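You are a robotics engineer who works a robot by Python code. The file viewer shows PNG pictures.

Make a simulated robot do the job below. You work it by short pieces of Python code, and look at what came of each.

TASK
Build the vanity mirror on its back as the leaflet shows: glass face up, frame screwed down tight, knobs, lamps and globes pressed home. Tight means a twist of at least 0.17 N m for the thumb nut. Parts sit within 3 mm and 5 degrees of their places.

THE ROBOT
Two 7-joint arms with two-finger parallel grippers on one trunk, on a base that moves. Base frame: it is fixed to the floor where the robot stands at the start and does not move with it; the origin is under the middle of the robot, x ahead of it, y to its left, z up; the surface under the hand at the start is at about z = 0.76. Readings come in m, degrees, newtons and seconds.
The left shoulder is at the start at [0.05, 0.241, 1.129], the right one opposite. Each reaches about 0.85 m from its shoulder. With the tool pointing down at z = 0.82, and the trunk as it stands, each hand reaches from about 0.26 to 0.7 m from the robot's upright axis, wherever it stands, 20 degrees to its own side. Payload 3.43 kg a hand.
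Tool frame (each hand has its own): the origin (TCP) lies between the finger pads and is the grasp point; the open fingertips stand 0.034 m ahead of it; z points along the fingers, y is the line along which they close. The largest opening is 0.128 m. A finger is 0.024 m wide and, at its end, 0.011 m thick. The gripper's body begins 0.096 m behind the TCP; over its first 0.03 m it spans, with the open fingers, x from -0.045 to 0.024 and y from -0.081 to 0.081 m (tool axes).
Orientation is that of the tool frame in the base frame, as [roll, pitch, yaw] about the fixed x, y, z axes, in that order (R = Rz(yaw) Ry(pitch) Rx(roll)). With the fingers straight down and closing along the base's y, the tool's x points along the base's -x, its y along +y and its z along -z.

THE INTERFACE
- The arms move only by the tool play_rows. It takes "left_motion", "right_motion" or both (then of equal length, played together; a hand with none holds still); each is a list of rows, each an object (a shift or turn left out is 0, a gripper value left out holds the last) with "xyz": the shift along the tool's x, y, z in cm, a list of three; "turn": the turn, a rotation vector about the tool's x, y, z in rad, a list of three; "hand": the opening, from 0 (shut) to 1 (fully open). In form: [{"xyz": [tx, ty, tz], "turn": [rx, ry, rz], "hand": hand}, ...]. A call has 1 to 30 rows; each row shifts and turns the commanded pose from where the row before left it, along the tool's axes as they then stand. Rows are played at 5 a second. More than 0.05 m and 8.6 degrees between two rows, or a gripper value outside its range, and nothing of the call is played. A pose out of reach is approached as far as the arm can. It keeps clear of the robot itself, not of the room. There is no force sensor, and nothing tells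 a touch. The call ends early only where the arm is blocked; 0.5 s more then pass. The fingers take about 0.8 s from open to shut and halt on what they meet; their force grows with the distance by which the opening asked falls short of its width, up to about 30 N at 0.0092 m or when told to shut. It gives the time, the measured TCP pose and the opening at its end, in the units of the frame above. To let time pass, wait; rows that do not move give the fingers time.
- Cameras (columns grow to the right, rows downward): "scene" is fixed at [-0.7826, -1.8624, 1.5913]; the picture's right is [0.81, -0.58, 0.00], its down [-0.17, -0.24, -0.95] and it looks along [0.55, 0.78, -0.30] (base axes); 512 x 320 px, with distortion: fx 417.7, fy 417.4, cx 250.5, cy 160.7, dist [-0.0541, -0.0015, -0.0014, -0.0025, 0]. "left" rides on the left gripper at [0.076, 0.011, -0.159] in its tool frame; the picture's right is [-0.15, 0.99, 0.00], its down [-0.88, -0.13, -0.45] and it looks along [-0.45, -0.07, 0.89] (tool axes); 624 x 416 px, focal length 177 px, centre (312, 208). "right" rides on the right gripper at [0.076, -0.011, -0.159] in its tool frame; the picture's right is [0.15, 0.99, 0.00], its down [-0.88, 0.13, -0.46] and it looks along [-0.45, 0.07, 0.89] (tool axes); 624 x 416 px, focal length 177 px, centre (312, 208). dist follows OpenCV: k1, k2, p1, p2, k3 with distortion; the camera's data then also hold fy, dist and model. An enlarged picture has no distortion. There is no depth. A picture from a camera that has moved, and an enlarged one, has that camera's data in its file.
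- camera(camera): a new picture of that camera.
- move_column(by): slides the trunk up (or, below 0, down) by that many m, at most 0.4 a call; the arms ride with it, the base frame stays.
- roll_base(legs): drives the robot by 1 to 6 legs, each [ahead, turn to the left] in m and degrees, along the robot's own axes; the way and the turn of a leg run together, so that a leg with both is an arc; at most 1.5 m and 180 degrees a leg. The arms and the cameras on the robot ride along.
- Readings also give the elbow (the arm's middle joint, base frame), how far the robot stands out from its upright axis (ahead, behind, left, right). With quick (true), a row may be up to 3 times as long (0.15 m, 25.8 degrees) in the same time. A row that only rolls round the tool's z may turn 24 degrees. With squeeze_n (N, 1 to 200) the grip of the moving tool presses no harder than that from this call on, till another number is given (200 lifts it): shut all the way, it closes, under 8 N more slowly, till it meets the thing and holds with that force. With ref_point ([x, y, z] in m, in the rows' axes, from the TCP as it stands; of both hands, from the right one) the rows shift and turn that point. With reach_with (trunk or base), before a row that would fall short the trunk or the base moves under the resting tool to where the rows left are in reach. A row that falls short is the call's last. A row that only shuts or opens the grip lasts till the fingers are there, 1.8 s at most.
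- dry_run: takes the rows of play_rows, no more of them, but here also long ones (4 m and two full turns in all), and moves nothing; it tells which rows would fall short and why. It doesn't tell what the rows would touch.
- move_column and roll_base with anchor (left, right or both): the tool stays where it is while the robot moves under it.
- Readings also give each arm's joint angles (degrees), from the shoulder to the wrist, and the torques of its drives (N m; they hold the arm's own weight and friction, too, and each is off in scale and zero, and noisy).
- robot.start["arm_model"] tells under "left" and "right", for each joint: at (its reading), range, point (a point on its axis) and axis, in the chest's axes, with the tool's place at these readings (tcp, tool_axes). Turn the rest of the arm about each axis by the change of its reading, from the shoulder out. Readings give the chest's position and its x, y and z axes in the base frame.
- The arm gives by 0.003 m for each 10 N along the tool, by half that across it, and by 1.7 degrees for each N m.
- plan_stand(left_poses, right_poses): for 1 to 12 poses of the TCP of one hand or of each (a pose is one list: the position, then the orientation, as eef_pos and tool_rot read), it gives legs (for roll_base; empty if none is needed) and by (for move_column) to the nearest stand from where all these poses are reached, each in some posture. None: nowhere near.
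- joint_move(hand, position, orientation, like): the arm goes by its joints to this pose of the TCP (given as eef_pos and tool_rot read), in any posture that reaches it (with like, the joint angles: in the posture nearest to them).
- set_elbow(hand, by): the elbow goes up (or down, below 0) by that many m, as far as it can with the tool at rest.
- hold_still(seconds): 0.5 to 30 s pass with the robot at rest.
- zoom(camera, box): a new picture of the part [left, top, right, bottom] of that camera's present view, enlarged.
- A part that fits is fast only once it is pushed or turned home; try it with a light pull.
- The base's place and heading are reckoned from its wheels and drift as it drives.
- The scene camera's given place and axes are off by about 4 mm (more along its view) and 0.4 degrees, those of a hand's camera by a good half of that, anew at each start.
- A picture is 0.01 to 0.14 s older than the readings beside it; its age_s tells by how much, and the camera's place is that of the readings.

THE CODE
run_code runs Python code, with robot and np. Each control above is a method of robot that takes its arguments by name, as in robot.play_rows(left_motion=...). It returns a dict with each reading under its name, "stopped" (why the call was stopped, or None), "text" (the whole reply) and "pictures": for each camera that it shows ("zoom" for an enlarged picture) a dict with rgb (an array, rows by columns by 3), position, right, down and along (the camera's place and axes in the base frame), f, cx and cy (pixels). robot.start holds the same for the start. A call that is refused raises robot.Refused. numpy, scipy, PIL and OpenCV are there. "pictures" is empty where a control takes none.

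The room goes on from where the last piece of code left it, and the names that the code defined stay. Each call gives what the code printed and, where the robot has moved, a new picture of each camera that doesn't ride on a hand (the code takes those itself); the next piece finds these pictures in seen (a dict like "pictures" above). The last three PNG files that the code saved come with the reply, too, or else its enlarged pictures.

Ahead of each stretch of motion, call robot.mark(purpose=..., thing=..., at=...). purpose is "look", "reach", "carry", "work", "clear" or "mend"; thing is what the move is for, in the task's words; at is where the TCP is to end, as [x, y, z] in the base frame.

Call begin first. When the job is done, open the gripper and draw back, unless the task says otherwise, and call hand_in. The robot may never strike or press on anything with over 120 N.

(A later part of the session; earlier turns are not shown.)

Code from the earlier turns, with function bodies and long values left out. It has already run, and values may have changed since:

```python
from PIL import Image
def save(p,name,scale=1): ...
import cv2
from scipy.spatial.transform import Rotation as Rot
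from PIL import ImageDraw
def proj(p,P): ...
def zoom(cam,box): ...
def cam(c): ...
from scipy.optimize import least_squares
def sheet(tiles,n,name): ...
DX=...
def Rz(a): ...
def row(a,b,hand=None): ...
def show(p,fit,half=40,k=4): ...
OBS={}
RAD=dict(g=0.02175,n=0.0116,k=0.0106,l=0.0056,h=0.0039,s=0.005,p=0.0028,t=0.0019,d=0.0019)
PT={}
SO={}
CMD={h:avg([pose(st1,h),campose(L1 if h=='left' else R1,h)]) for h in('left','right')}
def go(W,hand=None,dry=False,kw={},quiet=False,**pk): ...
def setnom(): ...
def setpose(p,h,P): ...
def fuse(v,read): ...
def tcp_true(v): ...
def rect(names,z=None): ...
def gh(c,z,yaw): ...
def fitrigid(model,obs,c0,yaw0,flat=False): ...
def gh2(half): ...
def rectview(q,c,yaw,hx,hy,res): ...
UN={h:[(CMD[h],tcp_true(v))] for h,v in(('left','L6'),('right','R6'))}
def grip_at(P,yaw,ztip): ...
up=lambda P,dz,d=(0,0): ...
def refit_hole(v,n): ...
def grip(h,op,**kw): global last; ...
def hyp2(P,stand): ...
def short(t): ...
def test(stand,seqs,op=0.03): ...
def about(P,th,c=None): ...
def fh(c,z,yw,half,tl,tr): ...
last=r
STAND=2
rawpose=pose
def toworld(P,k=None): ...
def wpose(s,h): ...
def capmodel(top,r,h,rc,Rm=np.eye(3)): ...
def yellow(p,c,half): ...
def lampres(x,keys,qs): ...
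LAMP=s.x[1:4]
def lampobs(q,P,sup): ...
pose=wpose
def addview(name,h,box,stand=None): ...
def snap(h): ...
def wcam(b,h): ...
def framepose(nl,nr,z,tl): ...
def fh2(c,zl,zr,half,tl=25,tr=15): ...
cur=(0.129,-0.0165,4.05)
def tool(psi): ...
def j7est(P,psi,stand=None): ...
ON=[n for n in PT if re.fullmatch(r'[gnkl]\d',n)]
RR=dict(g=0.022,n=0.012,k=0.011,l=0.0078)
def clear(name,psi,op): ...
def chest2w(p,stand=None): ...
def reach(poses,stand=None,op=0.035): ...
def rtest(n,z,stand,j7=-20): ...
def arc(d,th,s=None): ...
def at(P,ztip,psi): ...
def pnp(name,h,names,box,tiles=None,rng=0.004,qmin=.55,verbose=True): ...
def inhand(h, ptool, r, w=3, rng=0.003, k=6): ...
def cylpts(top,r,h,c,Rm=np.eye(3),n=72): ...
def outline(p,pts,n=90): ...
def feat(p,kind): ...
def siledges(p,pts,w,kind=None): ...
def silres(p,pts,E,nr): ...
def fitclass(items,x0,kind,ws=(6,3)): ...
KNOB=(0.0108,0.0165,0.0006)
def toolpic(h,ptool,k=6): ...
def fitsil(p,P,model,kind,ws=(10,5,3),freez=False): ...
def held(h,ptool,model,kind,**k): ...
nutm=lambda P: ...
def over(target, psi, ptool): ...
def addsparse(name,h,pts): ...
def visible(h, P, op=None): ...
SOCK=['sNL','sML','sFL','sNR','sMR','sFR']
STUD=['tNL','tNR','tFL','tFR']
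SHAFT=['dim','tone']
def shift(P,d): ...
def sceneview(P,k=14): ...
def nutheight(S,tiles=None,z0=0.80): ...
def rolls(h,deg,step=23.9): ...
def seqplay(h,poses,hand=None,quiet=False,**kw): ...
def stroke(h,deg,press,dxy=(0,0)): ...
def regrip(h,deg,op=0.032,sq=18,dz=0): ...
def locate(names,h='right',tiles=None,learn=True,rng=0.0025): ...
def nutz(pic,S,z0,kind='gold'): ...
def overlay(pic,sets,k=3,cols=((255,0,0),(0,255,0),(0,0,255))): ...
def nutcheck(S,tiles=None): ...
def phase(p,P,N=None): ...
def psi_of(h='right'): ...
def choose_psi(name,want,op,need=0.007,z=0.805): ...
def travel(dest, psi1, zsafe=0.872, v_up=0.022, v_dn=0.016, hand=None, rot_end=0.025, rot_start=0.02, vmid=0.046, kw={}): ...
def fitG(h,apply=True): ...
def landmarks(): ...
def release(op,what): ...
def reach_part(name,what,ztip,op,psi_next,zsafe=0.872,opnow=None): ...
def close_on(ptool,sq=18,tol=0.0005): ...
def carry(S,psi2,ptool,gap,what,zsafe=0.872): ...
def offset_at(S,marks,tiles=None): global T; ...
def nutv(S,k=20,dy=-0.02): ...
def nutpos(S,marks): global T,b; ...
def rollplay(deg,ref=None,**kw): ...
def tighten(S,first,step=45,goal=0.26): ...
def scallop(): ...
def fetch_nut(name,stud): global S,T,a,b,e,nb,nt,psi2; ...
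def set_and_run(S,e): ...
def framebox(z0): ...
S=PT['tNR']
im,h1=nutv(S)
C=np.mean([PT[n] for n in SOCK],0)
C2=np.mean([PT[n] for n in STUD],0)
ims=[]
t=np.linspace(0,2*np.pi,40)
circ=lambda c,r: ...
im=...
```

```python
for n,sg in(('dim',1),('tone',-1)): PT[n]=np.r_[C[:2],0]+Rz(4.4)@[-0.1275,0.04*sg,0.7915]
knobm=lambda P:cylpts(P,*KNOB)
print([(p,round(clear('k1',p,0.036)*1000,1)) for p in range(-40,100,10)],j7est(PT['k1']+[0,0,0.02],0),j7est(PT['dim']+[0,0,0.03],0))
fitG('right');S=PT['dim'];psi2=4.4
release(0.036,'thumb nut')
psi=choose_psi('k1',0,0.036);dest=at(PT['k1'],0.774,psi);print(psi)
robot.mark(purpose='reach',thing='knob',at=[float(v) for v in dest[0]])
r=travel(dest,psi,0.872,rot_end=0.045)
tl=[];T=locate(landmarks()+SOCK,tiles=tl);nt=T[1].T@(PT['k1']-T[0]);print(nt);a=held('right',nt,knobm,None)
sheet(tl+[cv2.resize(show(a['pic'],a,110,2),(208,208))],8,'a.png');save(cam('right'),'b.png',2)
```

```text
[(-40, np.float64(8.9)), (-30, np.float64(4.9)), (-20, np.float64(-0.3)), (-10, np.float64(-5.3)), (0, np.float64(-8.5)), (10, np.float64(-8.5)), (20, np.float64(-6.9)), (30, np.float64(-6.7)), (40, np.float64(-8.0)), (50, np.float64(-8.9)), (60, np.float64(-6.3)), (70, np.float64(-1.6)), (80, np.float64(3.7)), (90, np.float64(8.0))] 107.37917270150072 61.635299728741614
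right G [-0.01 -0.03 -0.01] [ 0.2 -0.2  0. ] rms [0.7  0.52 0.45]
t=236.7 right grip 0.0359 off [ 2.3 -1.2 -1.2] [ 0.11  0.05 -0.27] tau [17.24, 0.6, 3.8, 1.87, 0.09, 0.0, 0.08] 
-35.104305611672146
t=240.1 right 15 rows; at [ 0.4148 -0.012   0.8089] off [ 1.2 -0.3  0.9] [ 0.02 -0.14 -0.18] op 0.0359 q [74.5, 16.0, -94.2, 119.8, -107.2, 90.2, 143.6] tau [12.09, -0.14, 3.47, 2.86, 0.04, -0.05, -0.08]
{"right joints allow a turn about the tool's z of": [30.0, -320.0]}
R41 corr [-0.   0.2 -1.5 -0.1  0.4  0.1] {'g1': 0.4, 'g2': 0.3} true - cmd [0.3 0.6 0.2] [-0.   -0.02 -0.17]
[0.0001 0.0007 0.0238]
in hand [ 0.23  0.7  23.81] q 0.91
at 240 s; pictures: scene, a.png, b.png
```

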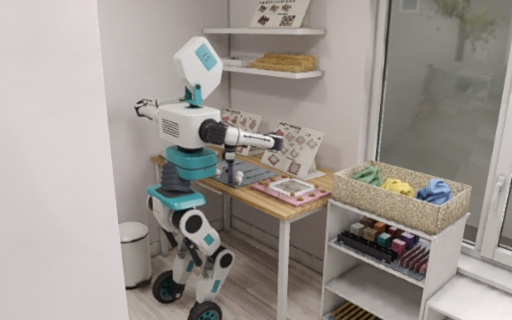

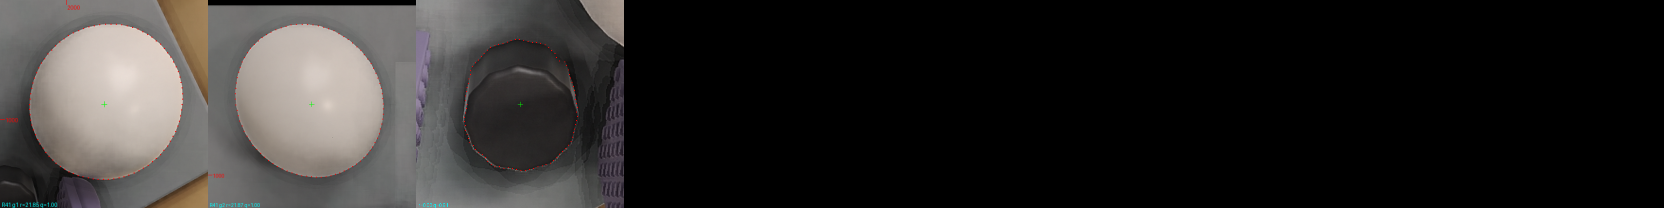

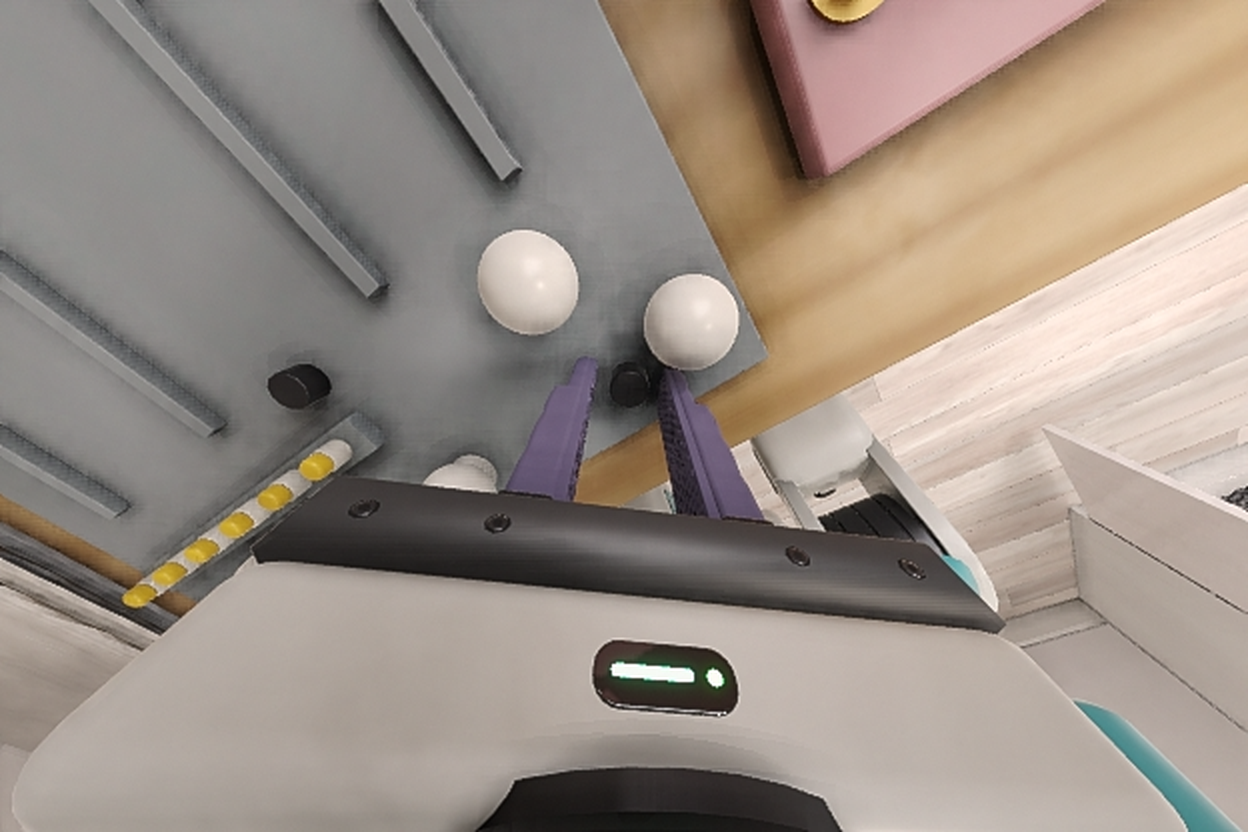

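```python
close_on(a['tool'],200,tol=0.0005);ON.remove('k1')
a=held('right',[0,0,nt[2]],knobm,None);nt=a['tool'];nb=nt+[0,0,0.0165]
r=carry(S,psi2,nb,0.003,'knob')
b=held('right',nt,knobm,None);nt=b['tool'];nb=nt+[0,0,0.0165]
tl=[];e=offset_at(S,SOCK+['g1','g2'],tl);sheet(tl+[cv2.resize(show(x['pic'],x,110,2),(208,208)) for x in(a,b)],8,'a.png')
q=sceneview(S+[0,0,0.005],24);overlay(q,[knobm(S+e+[0,0,0.0165]),cylpts(S,0.0028,0.0096,0.001)],2).save('b.png');save(cam('right'),'c.png',2)
```

```text
t=240.6 right grip 0.0209 off [ 1.2 -0.4  0.8] [ 0.02 -0.14 -0.18] tau [11.77, -1.2, 3.89, 2.57, 0.09, 0.12, 0.0] 
in hand [-0.23  0.18 23.81] q 0.69
t=243.5 right 12 rows; at [ 0.491  -0.2647  0.8352] off [ 2.5 -0.9  0.4] [-0.02  0.2   0.12] op 0.0209 q [76.8, 67.2, -88.4, 127.5, -100.5, 84.8, 60.3] tau [9.24, 1.98, 3.9, 2.05, -0.07, 0.12, 0.08]
{"right joints allow a turn about the tool's z of": [110.0, -230.0]}
in hand [-0.32 -0.04 23.81] q 0.74
R42 corr [ 0.1 -0.9 -1.6 -0.4  0.1  0. ] {'sNL': 3.2, 'sML': 4.3, 'sNR': 0.5, 'sMR': 0.5, 'g1': 1.1, 'g2': 2.0} true - cmd [ 0.3  0.1 -0. ] [ 0.02  0.01 -0.09]
part - target (mm) [0.2  0.31 2.97] tilt [-0.01  0.02]
at 243 s; pictures: scene, a.png, b.png, c.png
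```

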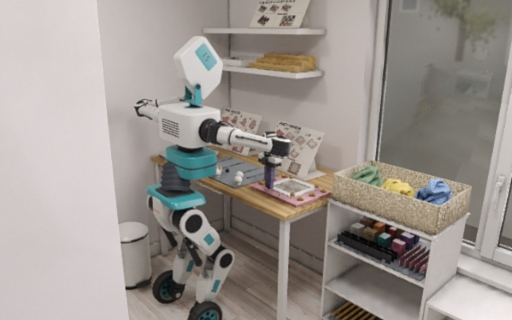

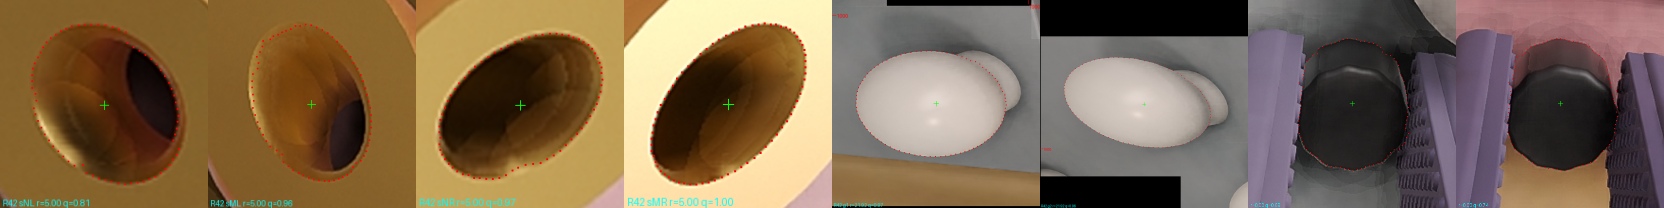

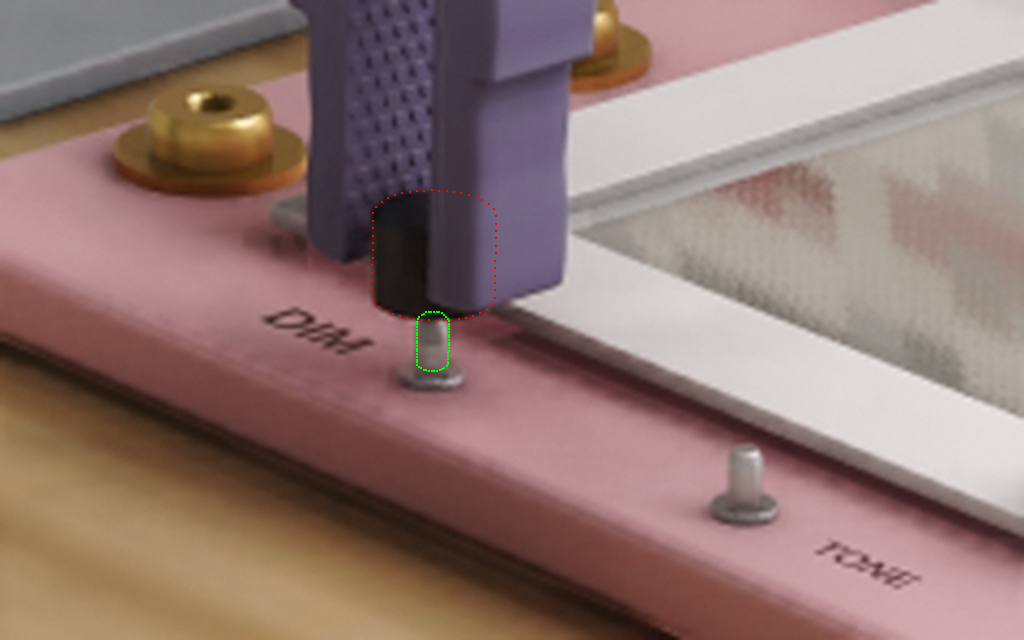

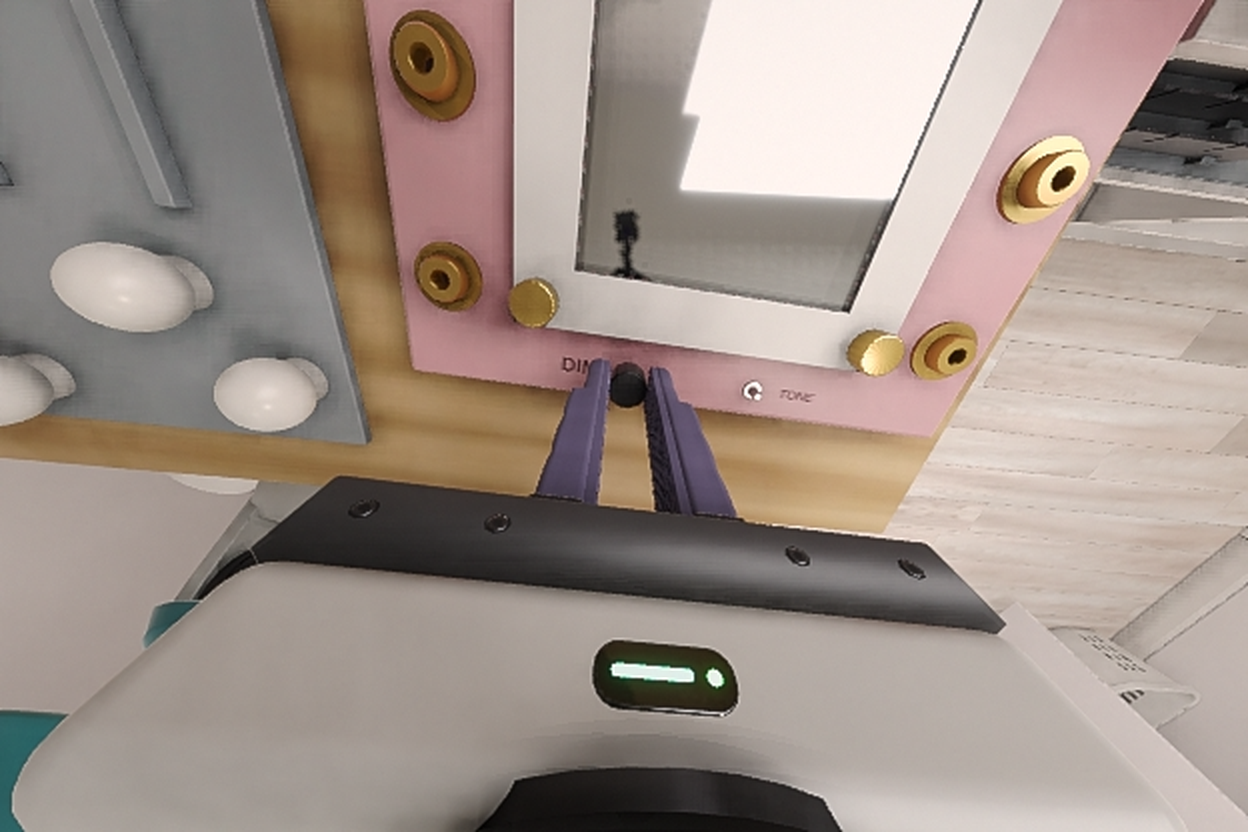

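```python
def partview(S,models,k=24,z=0.79,w=400,h=330):
    q=sceneview(np.r_[S[:2],z],k);im=overlay(q,models,2);c=(proj(q,np.r_[S[:2],z])*2).astype(int)
    a_=np.array(im)[max(c[1]-h//2,0):,max(c[0]-w//2,0):][:h,:w];o=np.zeros((h,w,3),np.uint8);o[:a_.shape[0],:a_.shape[1]]=a_;return o
def pressed(model,kind,marks,hgt):
    global T,b
    T=locate(marks,learn=False);b=held('right',nt,model,kind,freez=True);P=T[0]+T[1]@b['tool']
    print('part bottom z %.1f mm, xy off'%((P[2]-hgt)*1000),np.round((P-S)[:2]*1000,2),'give %.1f mm'%((T[0][2]-CMD['right'][0][2])*1000));return P
c0=CMD['right'];d=np.array([-e[0],-e[1],-e[2]]);base=shift(c0,d)     # base: part's bottom level with the shaft's top
robot.mark(purpose='work',thing='knob',at=[float(v) for v in base[0]-[0,0,0.015]])
r=go({'right':[shift(base,[0,0,0.001]),shift(base,[0,0,-0.015])]},v=0.0035,blend=0.0003,ramp=1)
P=pressed(knobm,None,SOCK+['g1','g2'],0.0165)
sheet([partview(S,[knobm(np.r_[S[:2],0.7815+0.0165])]),partview(S,[])],2,'a.png')
```

```text
t=245.0 right 7 rows; at [ 0.49   -0.266   0.8223] off [ 1.7 -1.9  5.5] [-0.11  0.09 -0.08] op 0.0209 q [75.0, 66.9, -89.2, 126.8, -102.5, 83.4, 60.3] tau [5.67, 0.45, 2.22, 1.0, -0.5, -1.67, -0.05]
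{"right joints allow a turn about the tool's z of": [110.0, -230.0]}
low R43 sNR 0.47
low R43 sMR 0.47
R43 corr [-4.4  2.6  3.7  0.9  0.8  2.7] {'sNL': 3.1, 'sML': 1.0, 'g1': 6.7, 'g2': 6.1} true - cmd [ 1.  -0.4  4.8] [-0.3   0.18  0.18]
in hand [-0.16  0.02 23.56] q 0.77
part bottom z 781.6 mm, xy off [ 0.75 -0.69] give 4.8 mm
at 245 s; pictures: scene, a.png
```

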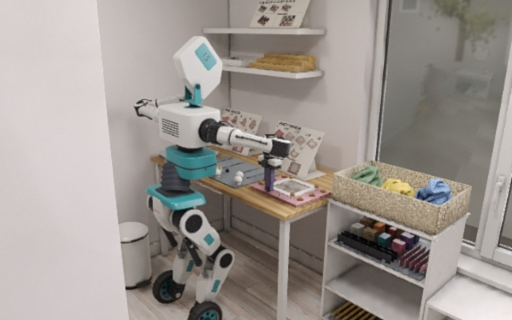

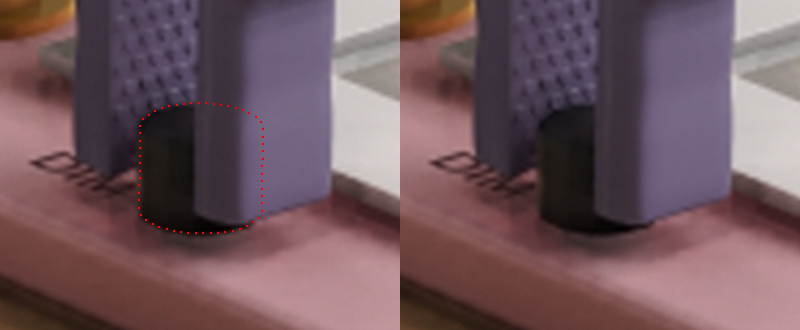

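```python
im0=partview(S,[knobm(np.r_[S[:2],0.7813+0.0165])])
r=go({'right':[shift(base,[0,0,-0.0082])]},v=0.004,ramp=1)
P=pressed(knobm,None,SOCK+['g1','g2'],0.0165)
sheet([im0,partview(S,[knobm(np.r_[S[:2],0.7813+0.0165])])],2,'a.png')
```

```text
t=245.9 right 3 rows; at [ 0.49   -0.266   0.8224] off [ 1.7 -1.9 -1.2] [ 0.08  0.21 -0.08] op 0.0209 q [75.0, 67.0, -89.0, 127.0, -102.3, 83.5, 60.3] tau [11.02, 2.35, 4.81, 2.71, 0.35, -0.58, -0.17]
{"right joints allow a turn about the tool's z of": [110.0, -230.0]}
R44 corr [-1.2  0.2 -4.1 -0.6  0.  -1.2] {'sNL': 4.2, 'sML': 2.1, 'sNR': 0.9, 'sMR': 0.2, 'g1': 1.1, 'g2': 2.3} true - cmd [-0.1 -0.3 -1.6] [-0.08  0.09 -0.26]
in hand [-0.15  0.04 23.5 ] q 0.76
part bottom z 782.1 mm, xy off [-0.31 -0.44] give -1.6 mm
at 246 s; pictures: scene, a.png
```

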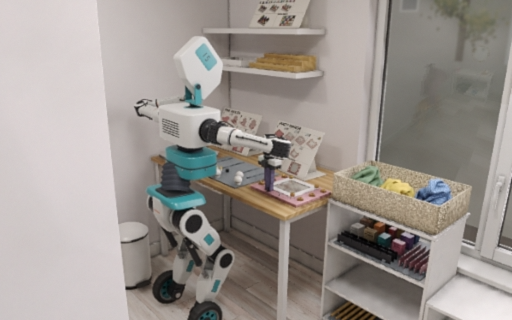

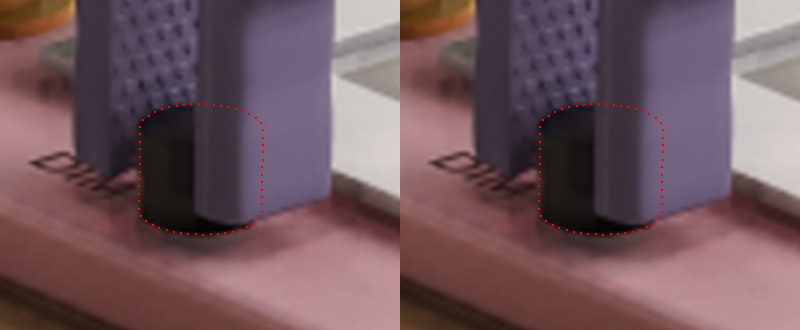

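```python
print([(p,round(clear('k2',p,0.036)*1000,1)) for p in range(-60,100,10)],j7est(PT['k2']+[0,0,0.02],0))
S=PT['tone'];psi2=4.4
release(0.036,'knob')
psi=choose_psi('k2',4.4,0.036);dest=at(PT['k2'],0.774,psi);print(psi)
robot.mark(purpose='reach',thing='knob',at=[float(v) for v in dest[0]])
r=travel(dest,psi,0.872,rot_end=0.045)
tl=[];T=locate(landmarks()+SOCK,tiles=tl);nt=T[1].T@(PT['k2']-T[0]);print(nt);a=held('right',nt,knobm,None)
sheet(tl+[cv2.resize(show(a['pic'],a,110,2),(208,208))],8,'a.png');save(cam('right'),'b.png',2)
```

```text
[(-60, np.float64(7.2)), (-50, np.float64(12.1)), (-40, np.float64(16.0)), (-30, np.float64(19.3)), (-20, np.float64(23.0)), (-10, np.float64(25.4)), (0, np.float64(21.7)), (10, np.float64(18.1)), (20, np.float64(14.8)), (30, np.float64(10.5)), (40, np.float64(5.4)), (50, np.float64(1.6)), (60, np.float64(1.4)), (70, np.float64(3.0)), (80, np.float64(3.4)), (90, np.float64(2.6))] 88.76648290361778
t=246.7 right grip 0.0356 off [1.6 0.4 0.8] [ 0.09  0.11 -0.08] tau [9.83, 1.45, 3.47, 1.98, 0.09, 0.12, 0.02] 
3.7834362944474123
t=250.3 right 16 rows; at [0.5019 0.1541 0.8074] off [ 2.6  0.1 -0.6] [-0.1  -0.01 -0.07] op 0.0356 q [77.7, -13.6, -93.0, 71.3, -101.3, 86.1, 85.9] tau [13.58, -1.83, 3.91, 2.48, 0.0, -0.09, -0.01]
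{"right joints allow a turn about the tool's z of": [90.0, -250.0]}
R45 corr [-1.   0.1 -0.9  0.4 -0.2 -0. ] {'g2': 1.0, 'sNL': 0.5, 'l4': 0.5, 'l1': 0.4, 'l3': 0.1} true - cmd [ 1.  -0.2 -0. ] [-0.08  0.01 -0.07]
[-0.001  -0.0003  0.0235]
in hand [-0.71 -0.35 23.55] q 0.92
at 250 s; pictures: scene, a.png, b.png
```

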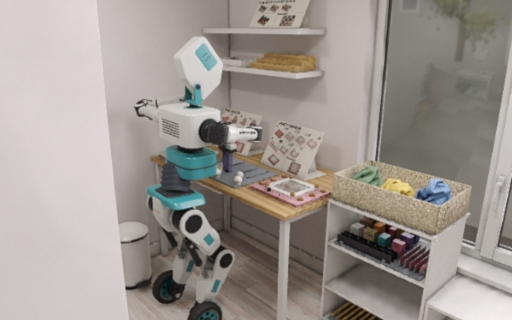

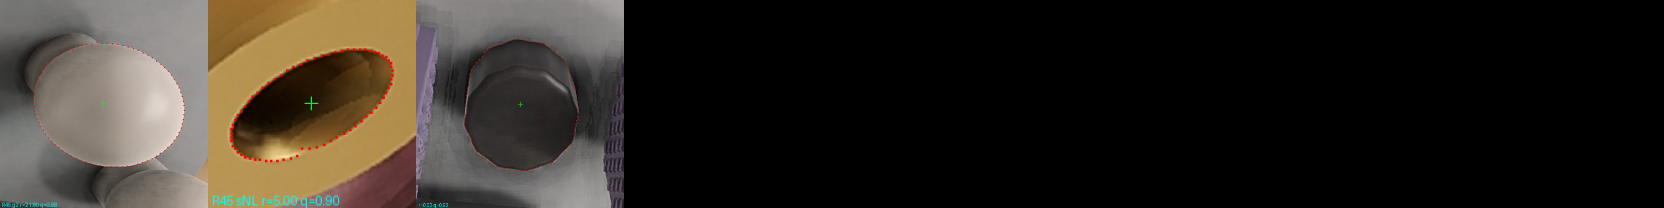

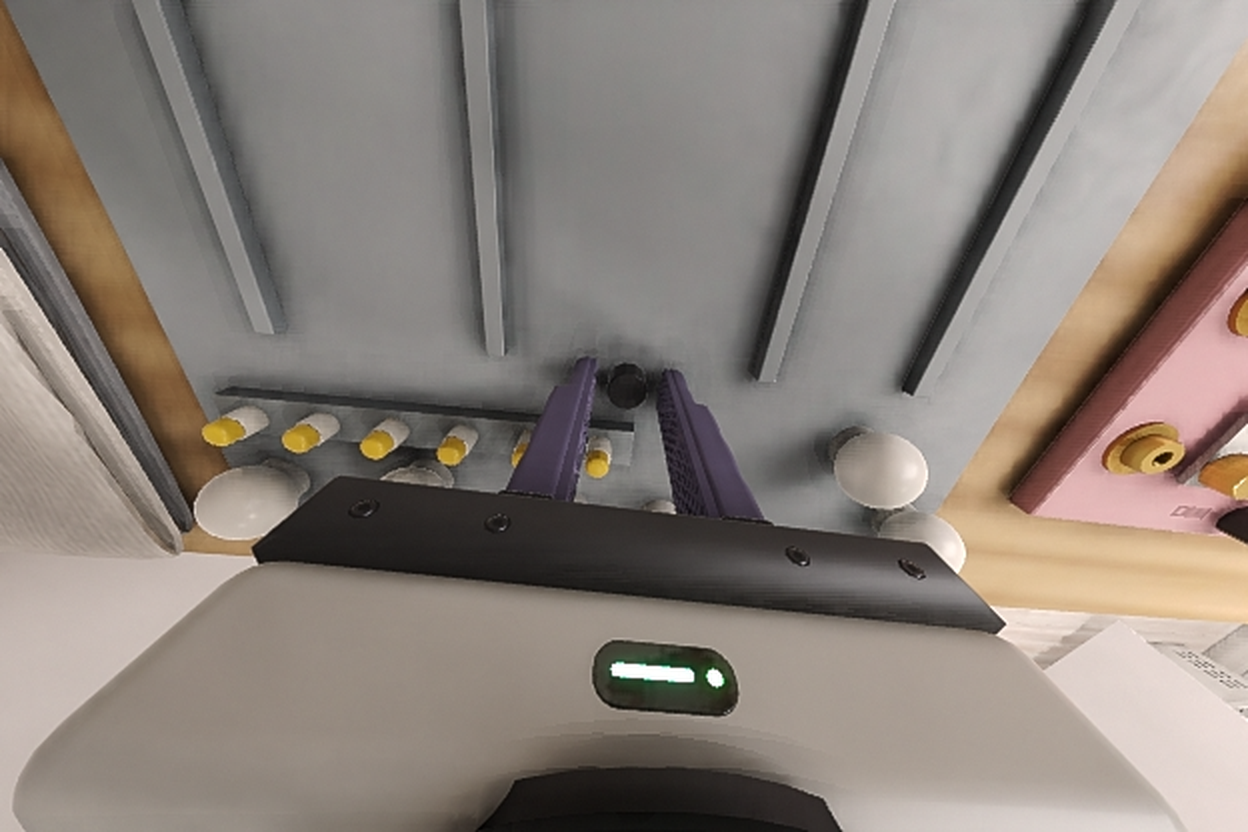

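```python
close_on(a['tool'],200,tol=0.001);ON.remove('k2')
a=held('right',[a['tool'][0],0,nt[2]],knobm,None);nt=a['tool'];nb=nt+[0,0,0.0165]
r=carry(S,psi2,nb,0.003,'knob')
b=held('right',nt,knobm,None);nt=b['tool'];nb=nt+[0,0,0.0165]
tl=[];e=offset_at(S,SOCK+['g1','g2'],tl);sheet(tl+[cv2.resize(show(x['pic'],x,110,2),(208,208)) for x in(a,b)],8,'a.png')
q=sceneview(S+[0,0,0.005],24);overlay(q,[knobm(S+e+[0,0,0.0165]),cylpts(S,0.0028,0.0096,0.001),knobm(np.r_[PT['dim'][:2],0.7813+0.0165])],2).save('b.png')
```

```text
t=251.1 right grip 0.0208 off [ 2.6  0.1 -0.7] [-0.1  -0.01 -0.07] tau [13.6, -3.21, 4.21, 1.84, 0.08, 0.05, -0.04] 
in hand [-1.2   0.13 23.55] q 0.79
t=255.0 right 17 rows; at [ 0.4967 -0.3441  0.8332] off [ 2.2 -0.4 -1.3] [ 0.01 -0.1  -0.18] op 0.0208 q [74.8, 79.4, -86.7, 123.4, -98.9, 81.8, 44.3] tau [7.39, 4.11, 3.72, 1.54, 0.0, -0.12, -0.06]
{"right joints allow a turn about the tool's z of": [120.0, -210.0]}
in hand [-1.26 -0.08 23.55] q 0.81
R46 corr [ 0.7 -1.4 -4.9 -0.6  0.2 -0.1] {'sNL': 1.1, 'sML': 1.2, 'sNR': 0.5, 'sMR': 0.3, 'g1': 2.7} true - cmd [ 0.2  0.7 -0.6] [ 0.02 -0.11 -0.36]
part - target (mm) [0.22 0.94 2.43] tilt [0.11 0.02]
at 255 s; pictures: scene, a.png, b.png
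```

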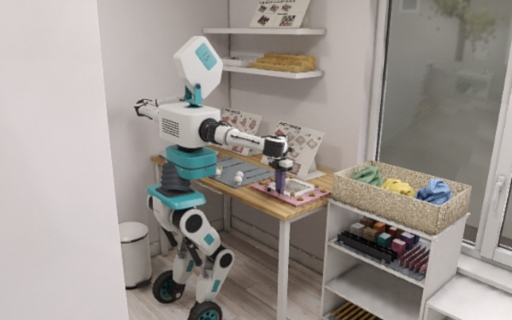

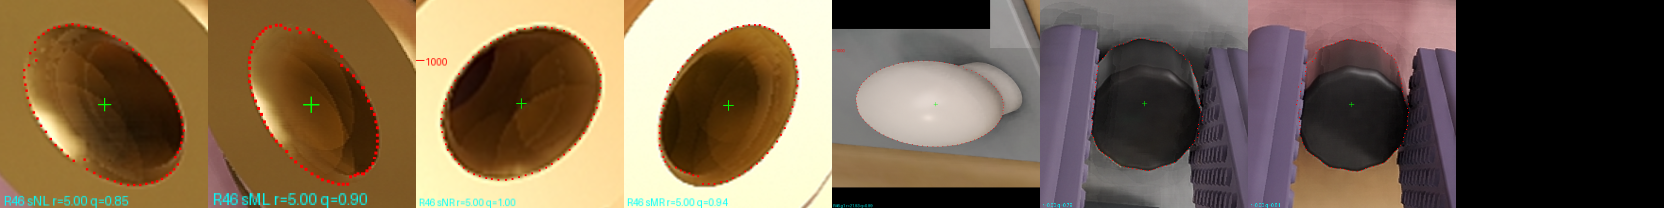

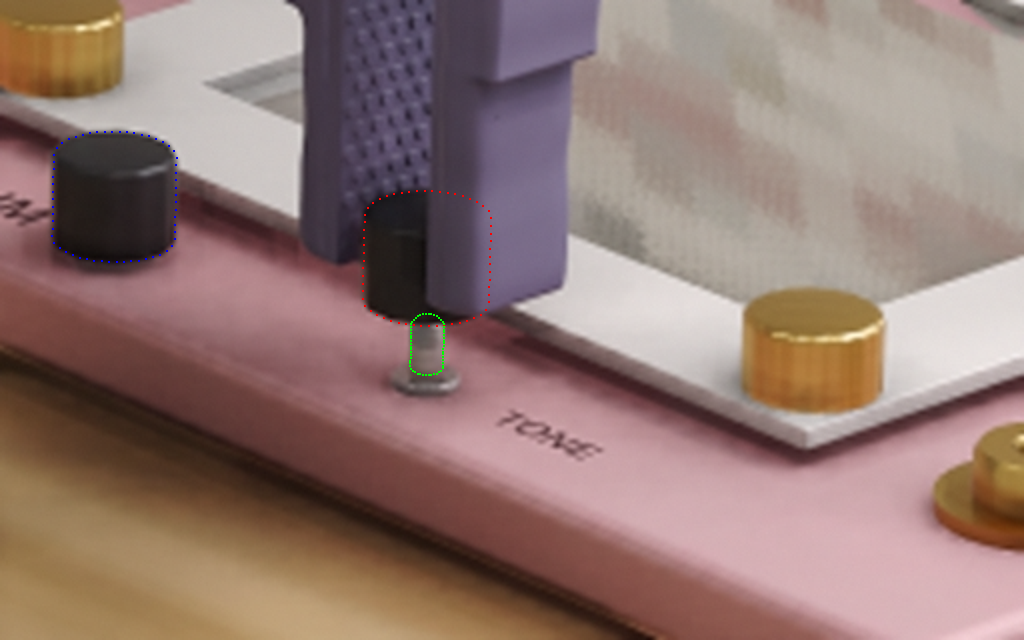

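```python
e=np.array([0.0002,0.0007,0.0026]);base=shift(CMD['right'],-e)
robot.mark(purpose='work',thing='knob',at=[float(v) for v in base[0]-[0,0,0.015]])
r=go({'right':[shift(base,[0,0,0.001]),shift(base,[0,0,-0.0153])]},v=0.0035,blend=0.0003,ramp=1)
P=pressed(knobm,None,SOCK+['g1','g2'],0.0165);im0=partview(S,[knobm(np.r_[S[:2],0.7813+0.0165])]);ims=[im0]
if P[2]-0.0165<0.7835:
    r=go({'right':[shift(base,[0,0,-0.0082])]},v=0.004,ramp=1)
    P=pressed(knobm,None,SOCK+['g1','g2'],0.0165);ims.append(partview(S,[knobm(np.r_[S[:2],0.7813+0.0165])]))
sheet(ims,2,'a.png')
```

```text
t=256.5 right 7 rows; at [ 0.4953 -0.3447  0.8218] off [ 1.  -0.3  5.2] [-0.09 -0.11 -0.18] op 0.0207 q [73.1, 79.2, -87.5, 122.7, -100.4, 79.9, 44.2] tau [3.83, 1.46, 1.85, 0.84, -0.21, -0.69, 0.0]
{"right joints allow a turn about the tool's z of": [120.0, -210.0]}
R47 corr [-0.4 -1.5 -4.1 -0.7  0.4  3. ] {'sNL': 2.5, 'sNR': 0.5, 'sMR': 0.5, 'g1': 0.9} true - cmd [-0.3  0.4  4.8] [-0.05 -0.1  -0.3 ]
in hand [-1.01  0.   23.05] q 0.75
part bottom z 781.9 mm, xy off [-0.26 -0.16] give 4.8 mm
t=257.3 right 3 rows; at [ 0.4953 -0.3447  0.8218] off [ 1.  -0.3 -1.9] [-0.   -0.   -0.18] op 0.0207 q [73.2, 79.1, -87.3, 122.9, -100.3, 80.2, 44.4] tau [9.63, 3.24, 5.31, 2.66, 0.37, -0.33, 0.03]
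{"right joints allow a turn about the tool's z of": [120.0, -210.0]}
R48 corr [-0.3 -0.6 -4.4 -0.6  0.1 -1.7] {'sNL': 2.0, 'sNR': 0.2, 'sMR': 0.6, 'g1': 0.7} true - cmd [-0.3  0.4 -2.3] [-0.03 -0.03 -0.31]
in hand [-1.03 -0.01 23.1 ] q 0.79
part bottom z 781.8 mm, xy off [-0.38 -0.14] give -2.3 mm
at 257 s; pictures: scene, a.png
```

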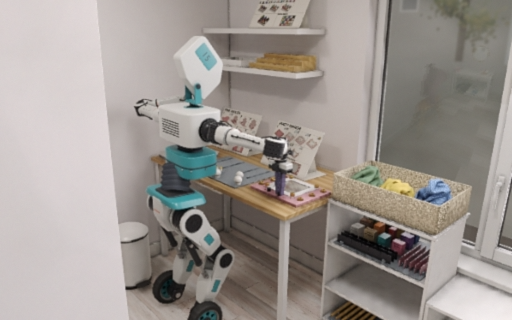

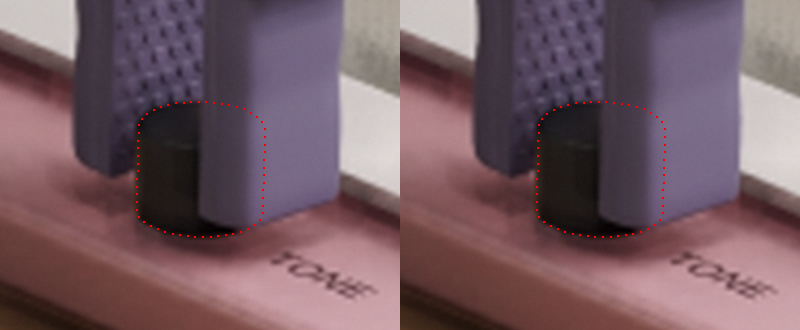

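```python
print(SO,STAND,cur,DX)
print({k:v for k,v in last.items() if k not in('pictures','text')})
save(zoom('scene',[80,100,340,320]),'a.png',2.5)
```

```text
{0: array([0.0003, 0.0012, 0.0106]), 2: array([ 0.001 , -0.0015,  0.0142])} 2 (0.129, -0.0165, 4.05) {'left': array([ 0.001 ,  0.0027,  0.0006, -0.0006,  0.0002, -0.0021]), 'right': array([ 0.0012, -0.0018, -0.0007, -0.002 , -0.0004,  0.0045])}
{'stopped': None, 'time': 257.3, 'left_eef_pos': [0.3776, 0.3613, 0.9694], 'left_tool_rot': [-179.9, -0.1, -176.8], 'left_opening': 0.0358, 'left_joint angles': [101.5, 94.2, -83.7, 136.9, -77.3, 102.6, -135.9], 'left_joint torques': [4.51, -2.15, 7.75, -1.79, 0.02, 0.05, -0.06], 'left_elbow': [0.1425, 0.5388, 1.1364], 'right_eef_pos': [0.4953, -0.3447, 0.8218], 'right_tool_rot': [180.0, 0.0, 3.4], 'right_opening': 0.0207, 'right_joint angles': [73.2, 79.1, -87.3, 122.9, -100.3, 80.2, 44.4], 'right_joint torques': [9.63, 3.24, 5.31, 2.66, 0.37, -0.33, 0.03], 'right_elbow': [0.2842, -0.5487, 1.1121], "right joints allow a turn about the tool's z of": [120.0, -210.0], 'trunk travel left (down, up)': [-0.304, 0.097], 'robot x, y, heading': [0.1274, -0.0179, 3.4], 'stands out': [0.45, 0.28, 0.614, 0.605], 'chest position': [0.1264, -0.0157, 1.1333], 'chest axes': [[0.9985, 0.0555, -0.0002], [-0.0555, 0.9985, 0.0004], [0.0002, -0.0003, 1.0]]}
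at 257 s; pictures: a.png
```

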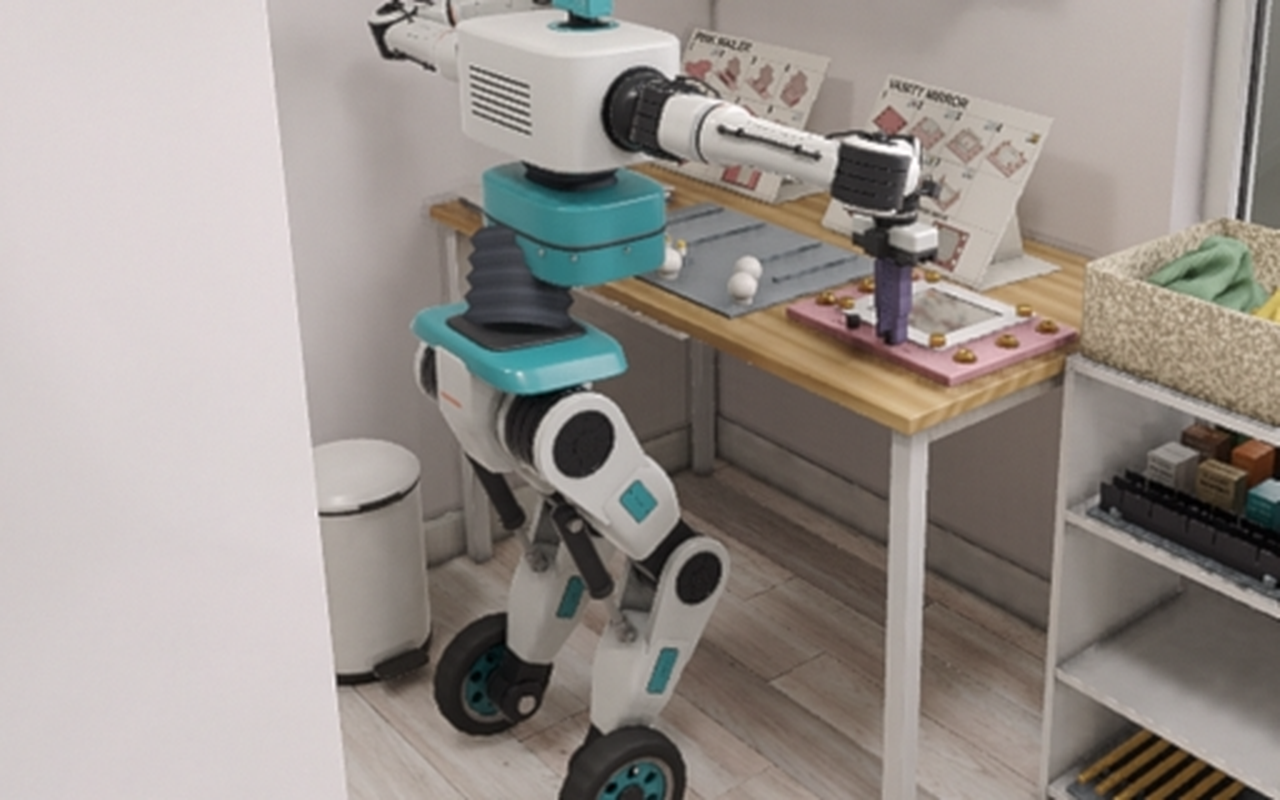

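```python
release(0.034,'knob')
r=go({'right':[up(CMD['right'],0.075)]},v=0.028,ramp=1.2)
old=dict(raw=rawpose(last,'right'),rawL=rawpose(last,'left'),cmd=CMD['right'],cmdL=CMD['left'],od=last['robot x, y, heading'])
newst=arc(-0.07,36.4);print(newst)
def ride(P,a,b_):
    R=Rz(b_[2]-a[2]);return R@(P[0]-[a[0],a[1],0])+[b_[0],b_[1],0],R@P[1]
print(ride(CMD['right'],cur,newst)[0])
robot.mark(purpose='reach',thing='lamp',at=[float(v) for v in at(PT['l1'],0.785,0)[0]])
r=robot.roll_base(legs=[[-0.07,35]]);last=r;print(r['text'])
```

```text
t=258.1 right grip 0.0347 off [ 1.9  1.  -0.1] [-0.   -0.   -0.18] tau [8.03, 3.36, 3.52, 1.76, 0.04, 0.05, -0.03] 
t=259.3 right 4 rows; at [ 0.4951 -0.3456  0.8984] off [ 0.8 -1.2 -0.3] [ 0.01 -0.1  -0.18] op 0.0347 q [80.3, 80.8, -79.5, 125.1, -90.8, 91.6, 43.9] tau [8.42, 1.41, 3.84, 0.55, 0.12, 0.11, -0.05]
{"right joints allow a turn about the tool's z of": [120.0, -210.0]}
(np.float64(0.06529621248744179), np.float64(-0.04256190756324322), 40.449999999999996)
[ 0.5565 -0.0832  0.8987]
time: 261.4
left_eef_pos: [0.0643, 0.4122, 0.9697]
left_tool_rot: [-179.9, 0.1, -143.3]
left_opening: 0.0358
left_joint angles: [101.4, 94.3, -83.7, 136.9, -77.4, 102.5, -136.0]
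left_joint torques: [3.74, -2.19, 7.47, -1.95, -0.02, 0.07, -0.04]
left_elbow: [-0.2287, 0.4299, 1.1334]
right_eef_pos: [0.5542, -0.1124, 0.8986]
right_tool_rot: [-179.9, 0.1, 37.3]
right_opening: 0.0347
right_joint angles: [80.3, 80.6, -79.4, 124.8, -90.7, 91.8, 43.4]
right_joint torques: [7.62, 2.82, 3.73, 0.78, 0.08, -0.12, -0.13]
right_elbow: [0.4837, -0.4065, 1.1236]
trunk travel left (down, up): [-0.306, 0.095]
robot x, y, heading: [0.0625, -0.0391, 36.5]
stands out: [0.45, 0.28, 0.614, 0.607]
chest position: [0.0646, -0.0395, 1.1336]
chest axes: [[0.8033, 0.5956, -0.0003], [-0.5956, 0.8033, 0.0001], [0.0003, 0.0001, 1.0]]
at 261 s; pictures: scene
```

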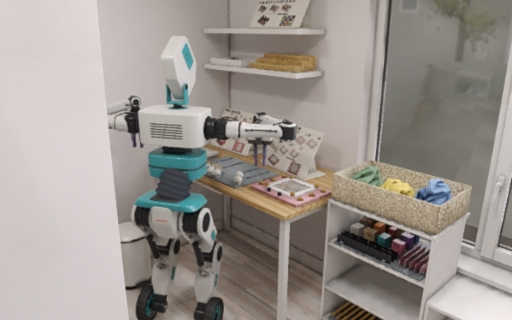

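```python
STAND=3;SO[3]=np.array([-0.0004,0.001,0.037]);UN['right']=[]
CMD['right']=pose(last,'right');CMD['left']=pose(last,'left')
b0=cam('right');q=wcam(b0,'right')
im=Image.fromarray(b0['rgb']).resize((1248,832),Image.BICUBIC);dr=ImageDraw.Draw(im)
for n in SOCK+ON:
    if (PT[n]-q['position'])@q['along']>0.02:
        u,v=(proj(q,PT[n])+.5)*2-.5;dr.line([u-4,v,u+4,v],fill=(255,0,0));dr.line([u,v-4,u,v+4],fill=(255,0,0));dr.text((u+5,v+5),n,fill=(0,0,255))
im.save('a.png')
```

```text
at 261 s; pictures: a.png
```

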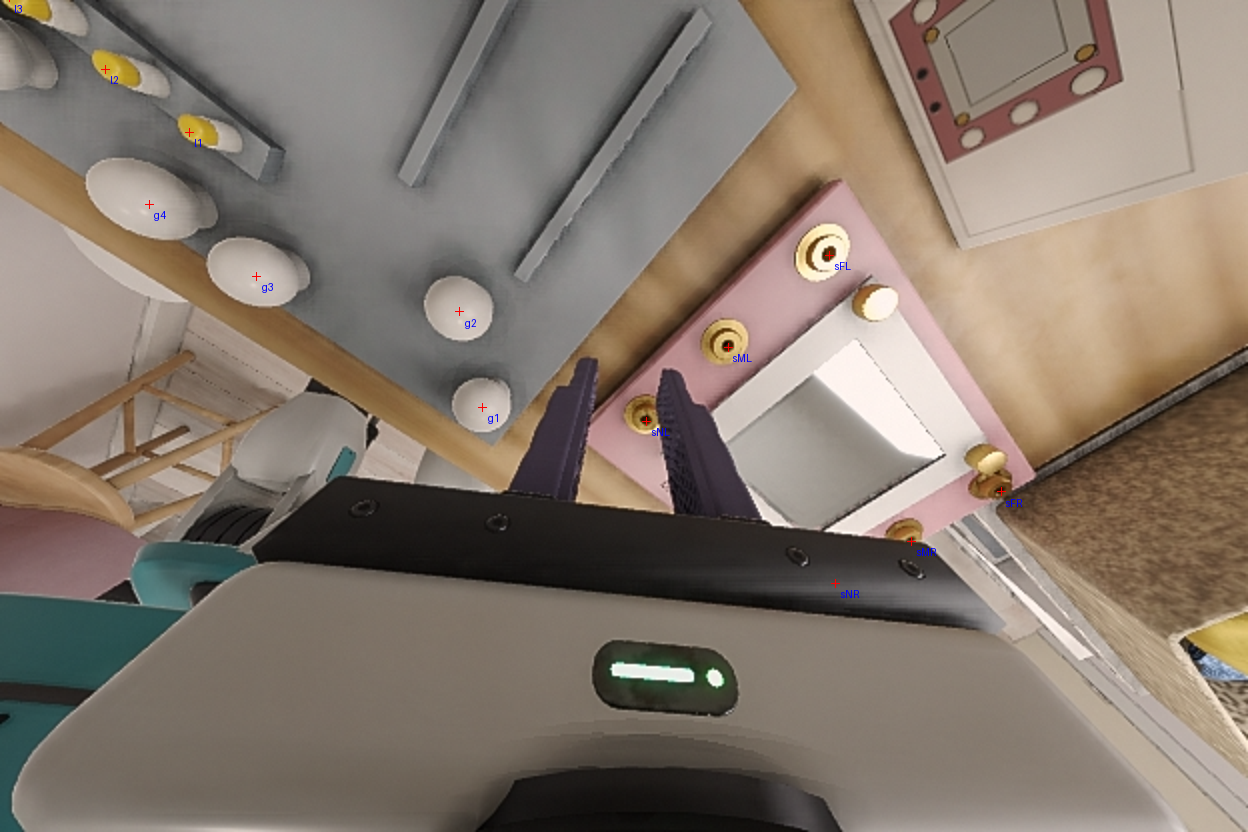

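```python
for it in range(3):
    tl=[];T=locate(landmarks()+['sML','sFL','sFR'],tiles=tl,learn=False,rng=0.004)
    rd=rawpose(last,'right')
    def f(x):
        SO[3]=x;w=toworld(rd);return np.r_[(w[0]-T[0])[:2]/0.001,Rot.from_matrix(w[1]@T[1].T).as_rotvec()[2]/0.002]
    SO[3]=least_squares(f,SO[3].copy(),x_scale=1e-3).x;CMD['right']=T;print(SO[3])
sheet(tl,8,'a.png')
print(T[0],psi_of(),np.degrees(T[1][:2,2]))
bp=toworld((np.r_[last['robot x, y, heading'][:2],0],np.eye(3)))[0];cur=(float(bp[0]),float(bp[1]),last['robot x, y, heading'][2]+np.degrees(SO[3][2]));print(cur)
CMD['left']=pose(last,'left');UN['right']=[(CMD['right'],T)]
print(old['cmd'][0],np.degrees(old['cmd'][1][:2,2]))
```

```text
R49 corr [-1.8 -1.2  1.3 -2.8  0.8  0.7] {'g1': 0.4, 'g2': 0.9, 'g3': 0.6, 'g4': 0.5, 'sML': 1.1, 'sFL': 1.0, 'sFR': 0.9, 'l1': 0.5, 'l2': 0.5} true - cmd [-2.9  0.6  0.7] [-0.12 -0.08  0.07]
[-0.0034  0.0011  0.0381]
R50 corr [ 0.1 -2.   0.3 -0.2 -0.3  0.3] {'g1': 0.3, 'g2': 0.9, 'g3': 0.1, 'g4': 0.4, 'sML': 1.1, 'sFL': 0.7, 'sFR': 0.9, 'l1': 0.2, 'l2': 0.2} true - cmd [-0.2 -0.  -0. ] [ 0.03 -0.1   0.  ]
[-0.0036  0.0011  0.0382]
R51 corr [-0.  -1.1  0.2  0.2 -0.2  0.4] {'g1': 0.3, 'g2': 0.9, 'g3': 0.1, 'g4': 0.2, 'sML': 1.3, 'sFL': 1.1, 'sFR': 1.3, 'l1': 0.2, 'l2': 0.4} true - cmd [-0.   0.1  0.1] [ 0.01 -0.02 -0.  ]
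[-0.0036  0.0011  0.0382]
[ 0.5545 -0.095   0.8994] 39.485797238491116 [ 0.053  -0.0659]
(0.060406006767793556, -0.04051225994616983, np.float64(38.68595987628937))
[ 0.5002 -0.3407  0.8987] [0. 0.]
at 261 s; pictures: a.png
```

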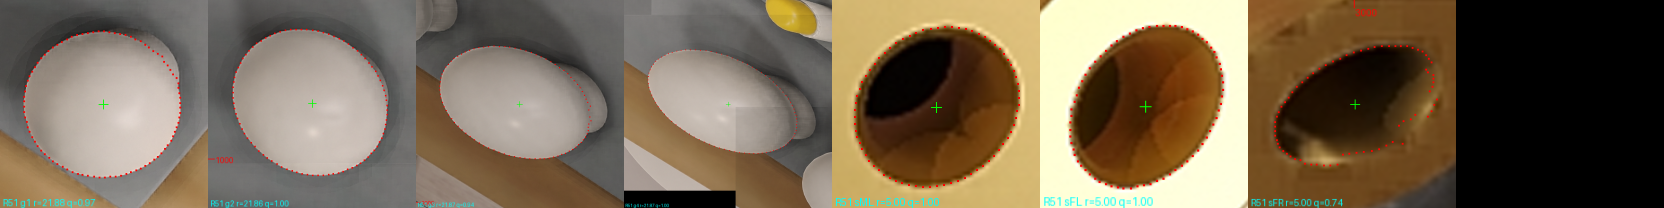

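```python
CMD['right']=(np.r_[T[0][:2],0.899],tool(psi_of()));UN['right']=[(CMD['right'],T)]
sv=list(ON);print(ON)
for n in ['l1','l2','l3','l4','l5','l6']:
    print(n,np.round(PT[n],4),round(j7est(np.r_[PT[n][:2],0.82],0)),[(p,int(round(clear(n,p,0.028)*1000))) for p in range(-30,151,15)]);ON.remove(n)
for n in ['g2','g1','g3','g4','g5','g6']:
    print(n,np.round(PT[n],4),round(j7est(np.r_[PT[n][:2],0.82],0)),[(p,int(round(clear(n,p,0.058)*1000))) for p in range(-30,151,15)]);ON.remove(n)
ON[:]=sv
def dr_(poses):
    seq=[CMD['right']]+poses;return short(robot.dry_run(right_motion=[row(a,b) for a,b in zip(seq,seq[1:])])['text']).replace('every row is in reach','ok')
for n in ['l1','l5','l6','g1','g2','g5','g6']+SOCK:
    z=0.819 if n[0]!='s' else 0.824
    print(n,round(j7est(np.r_[PT[n][:2],z],0)),dr_([(np.r_[PT[n][:2],0.9],tool(60)),(np.r_[PT[n][:2],z],tool(60))]))
```

```text
['g1', 'g2', 'g3', 'g4', 'g5', 'g6', 'l4', 'l6', 'l1', 'l2', 'l3', 'l5']
l1 [0.4577 0.1662 0.8029] 109 [(-30, 5), (-15, 4), (0, 6), (15, 6), (30, 3), (45, 6), (60, 12), (75, 14), (90, 13), (105, 12), (120, 14), (135, 11), (150, 5)]
l2 [0.4534 0.2059 0.8029] 108 [(-30, 5), (-15, 4), (0, 6), (15, 6), (30, 3), (45, 6), (60, 12), (75, 15), (90, 13), (105, 15), (120, 15), (135, 11), (150, 5)]
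l3 [0.449  0.2456 0.8029] 105 [(-30, 5), (-15, 4), (0, 6), (15, 6), (30, 2), (45, 2), (60, 4), (75, 2), (90, 2), (105, 6), (120, 12), (135, 11), (150, 5)]
l4 [0.4447 0.2853 0.8029] 102 [(-30, -4), (-15, 3), (0, 6), (15, 6), (30, 3), (45, 4), (60, -2), (75, -8), (90, -8), (105, -6), (120, -7), (135, -8), (150, -4)]
l5 [0.4403 0.325  0.8029] 96 [(-30, 5), (-15, 4), (0, 6), (15, 6), (30, 3), (45, 6), (60, 12), (75, 17), (90, 19), (105, 14), (120, 12), (135, 11), (150, 5)]
l6 [0.436  0.3647 0.8029] 87 [(-30, 13), (-15, 18), (0, 20), (15, 16), (30, 10), (45, 4), (60, 1), (75, 2), (90, 3), (105, 1), (120, 2), (135, 7), (150, 13)]
g2 [0.4846 0.0061 0.7938] 103 [(-30, 10), (-15, 10), (0, 17), (15, 28), (30, 37), (45, 45), (60, 42), (75, 34), (90, 24), (105, 14), (120, 9), (135, 11), (150, 10)]
g1 [ 0.4357 -0.0518  0.7938] 107 [(-30, 108), (-15, 103), (0, 103), (15, 104), (30, 102), (45, 105), (60, 111), (75, 120), (90, 131), (105, 136), (120, 126), (135, 116), (150, 108)]
g3 [0.4012 0.1139 0.7938] 122 [(-30, 5), (-15, -2), (0, -2), (15, -2), (30, -2), (45, 6), (60, 17), (75, 25), (90, 34), (105, 32), (120, 24), (135, 15), (150, 5)]
g4 [0.3943 0.1773 0.7938] 120 [(-30, 30), (-15, 29), (0, 30), (15, 29), (30, 33), (45, 41), (60, 52), (75, 60), (90, 63), (105, 55), (120, 45), (135, 36), (150, 30)]
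g5 [0.4022 0.2726 0.7938] 110 [(-30, 38), (-15, 32), (0, 31), (15, 32), (30, 31), (45, 34), (60, 42), (75, 53), (90, 62), (105, 66), (120, 58), (135, 48), (150, 38)]
g6 [0.3826 0.3681 0.7938] 96 [(-30, 1000), (-15, 1000), (0, 1000), (15, 1000), (30, 1000), (45, 1000), (60, 1000), (75, 1000), (90, 1000), (105, 1000), (120, 1000), (135, 1000), (150, 1000)]
l1 109 ok
l5 96 ok
l6 87 ok
g1 107 ok
g2 102 ok
g5 110 ok
g6 96 r rows 2 the arm would meet the 0.01
sNL 74 ok
sML 64 ok
sFL 52 ok
sNR 14 ok
sMR 13 ok
sFR 7 ok
at 261 s; pictures: scene
```

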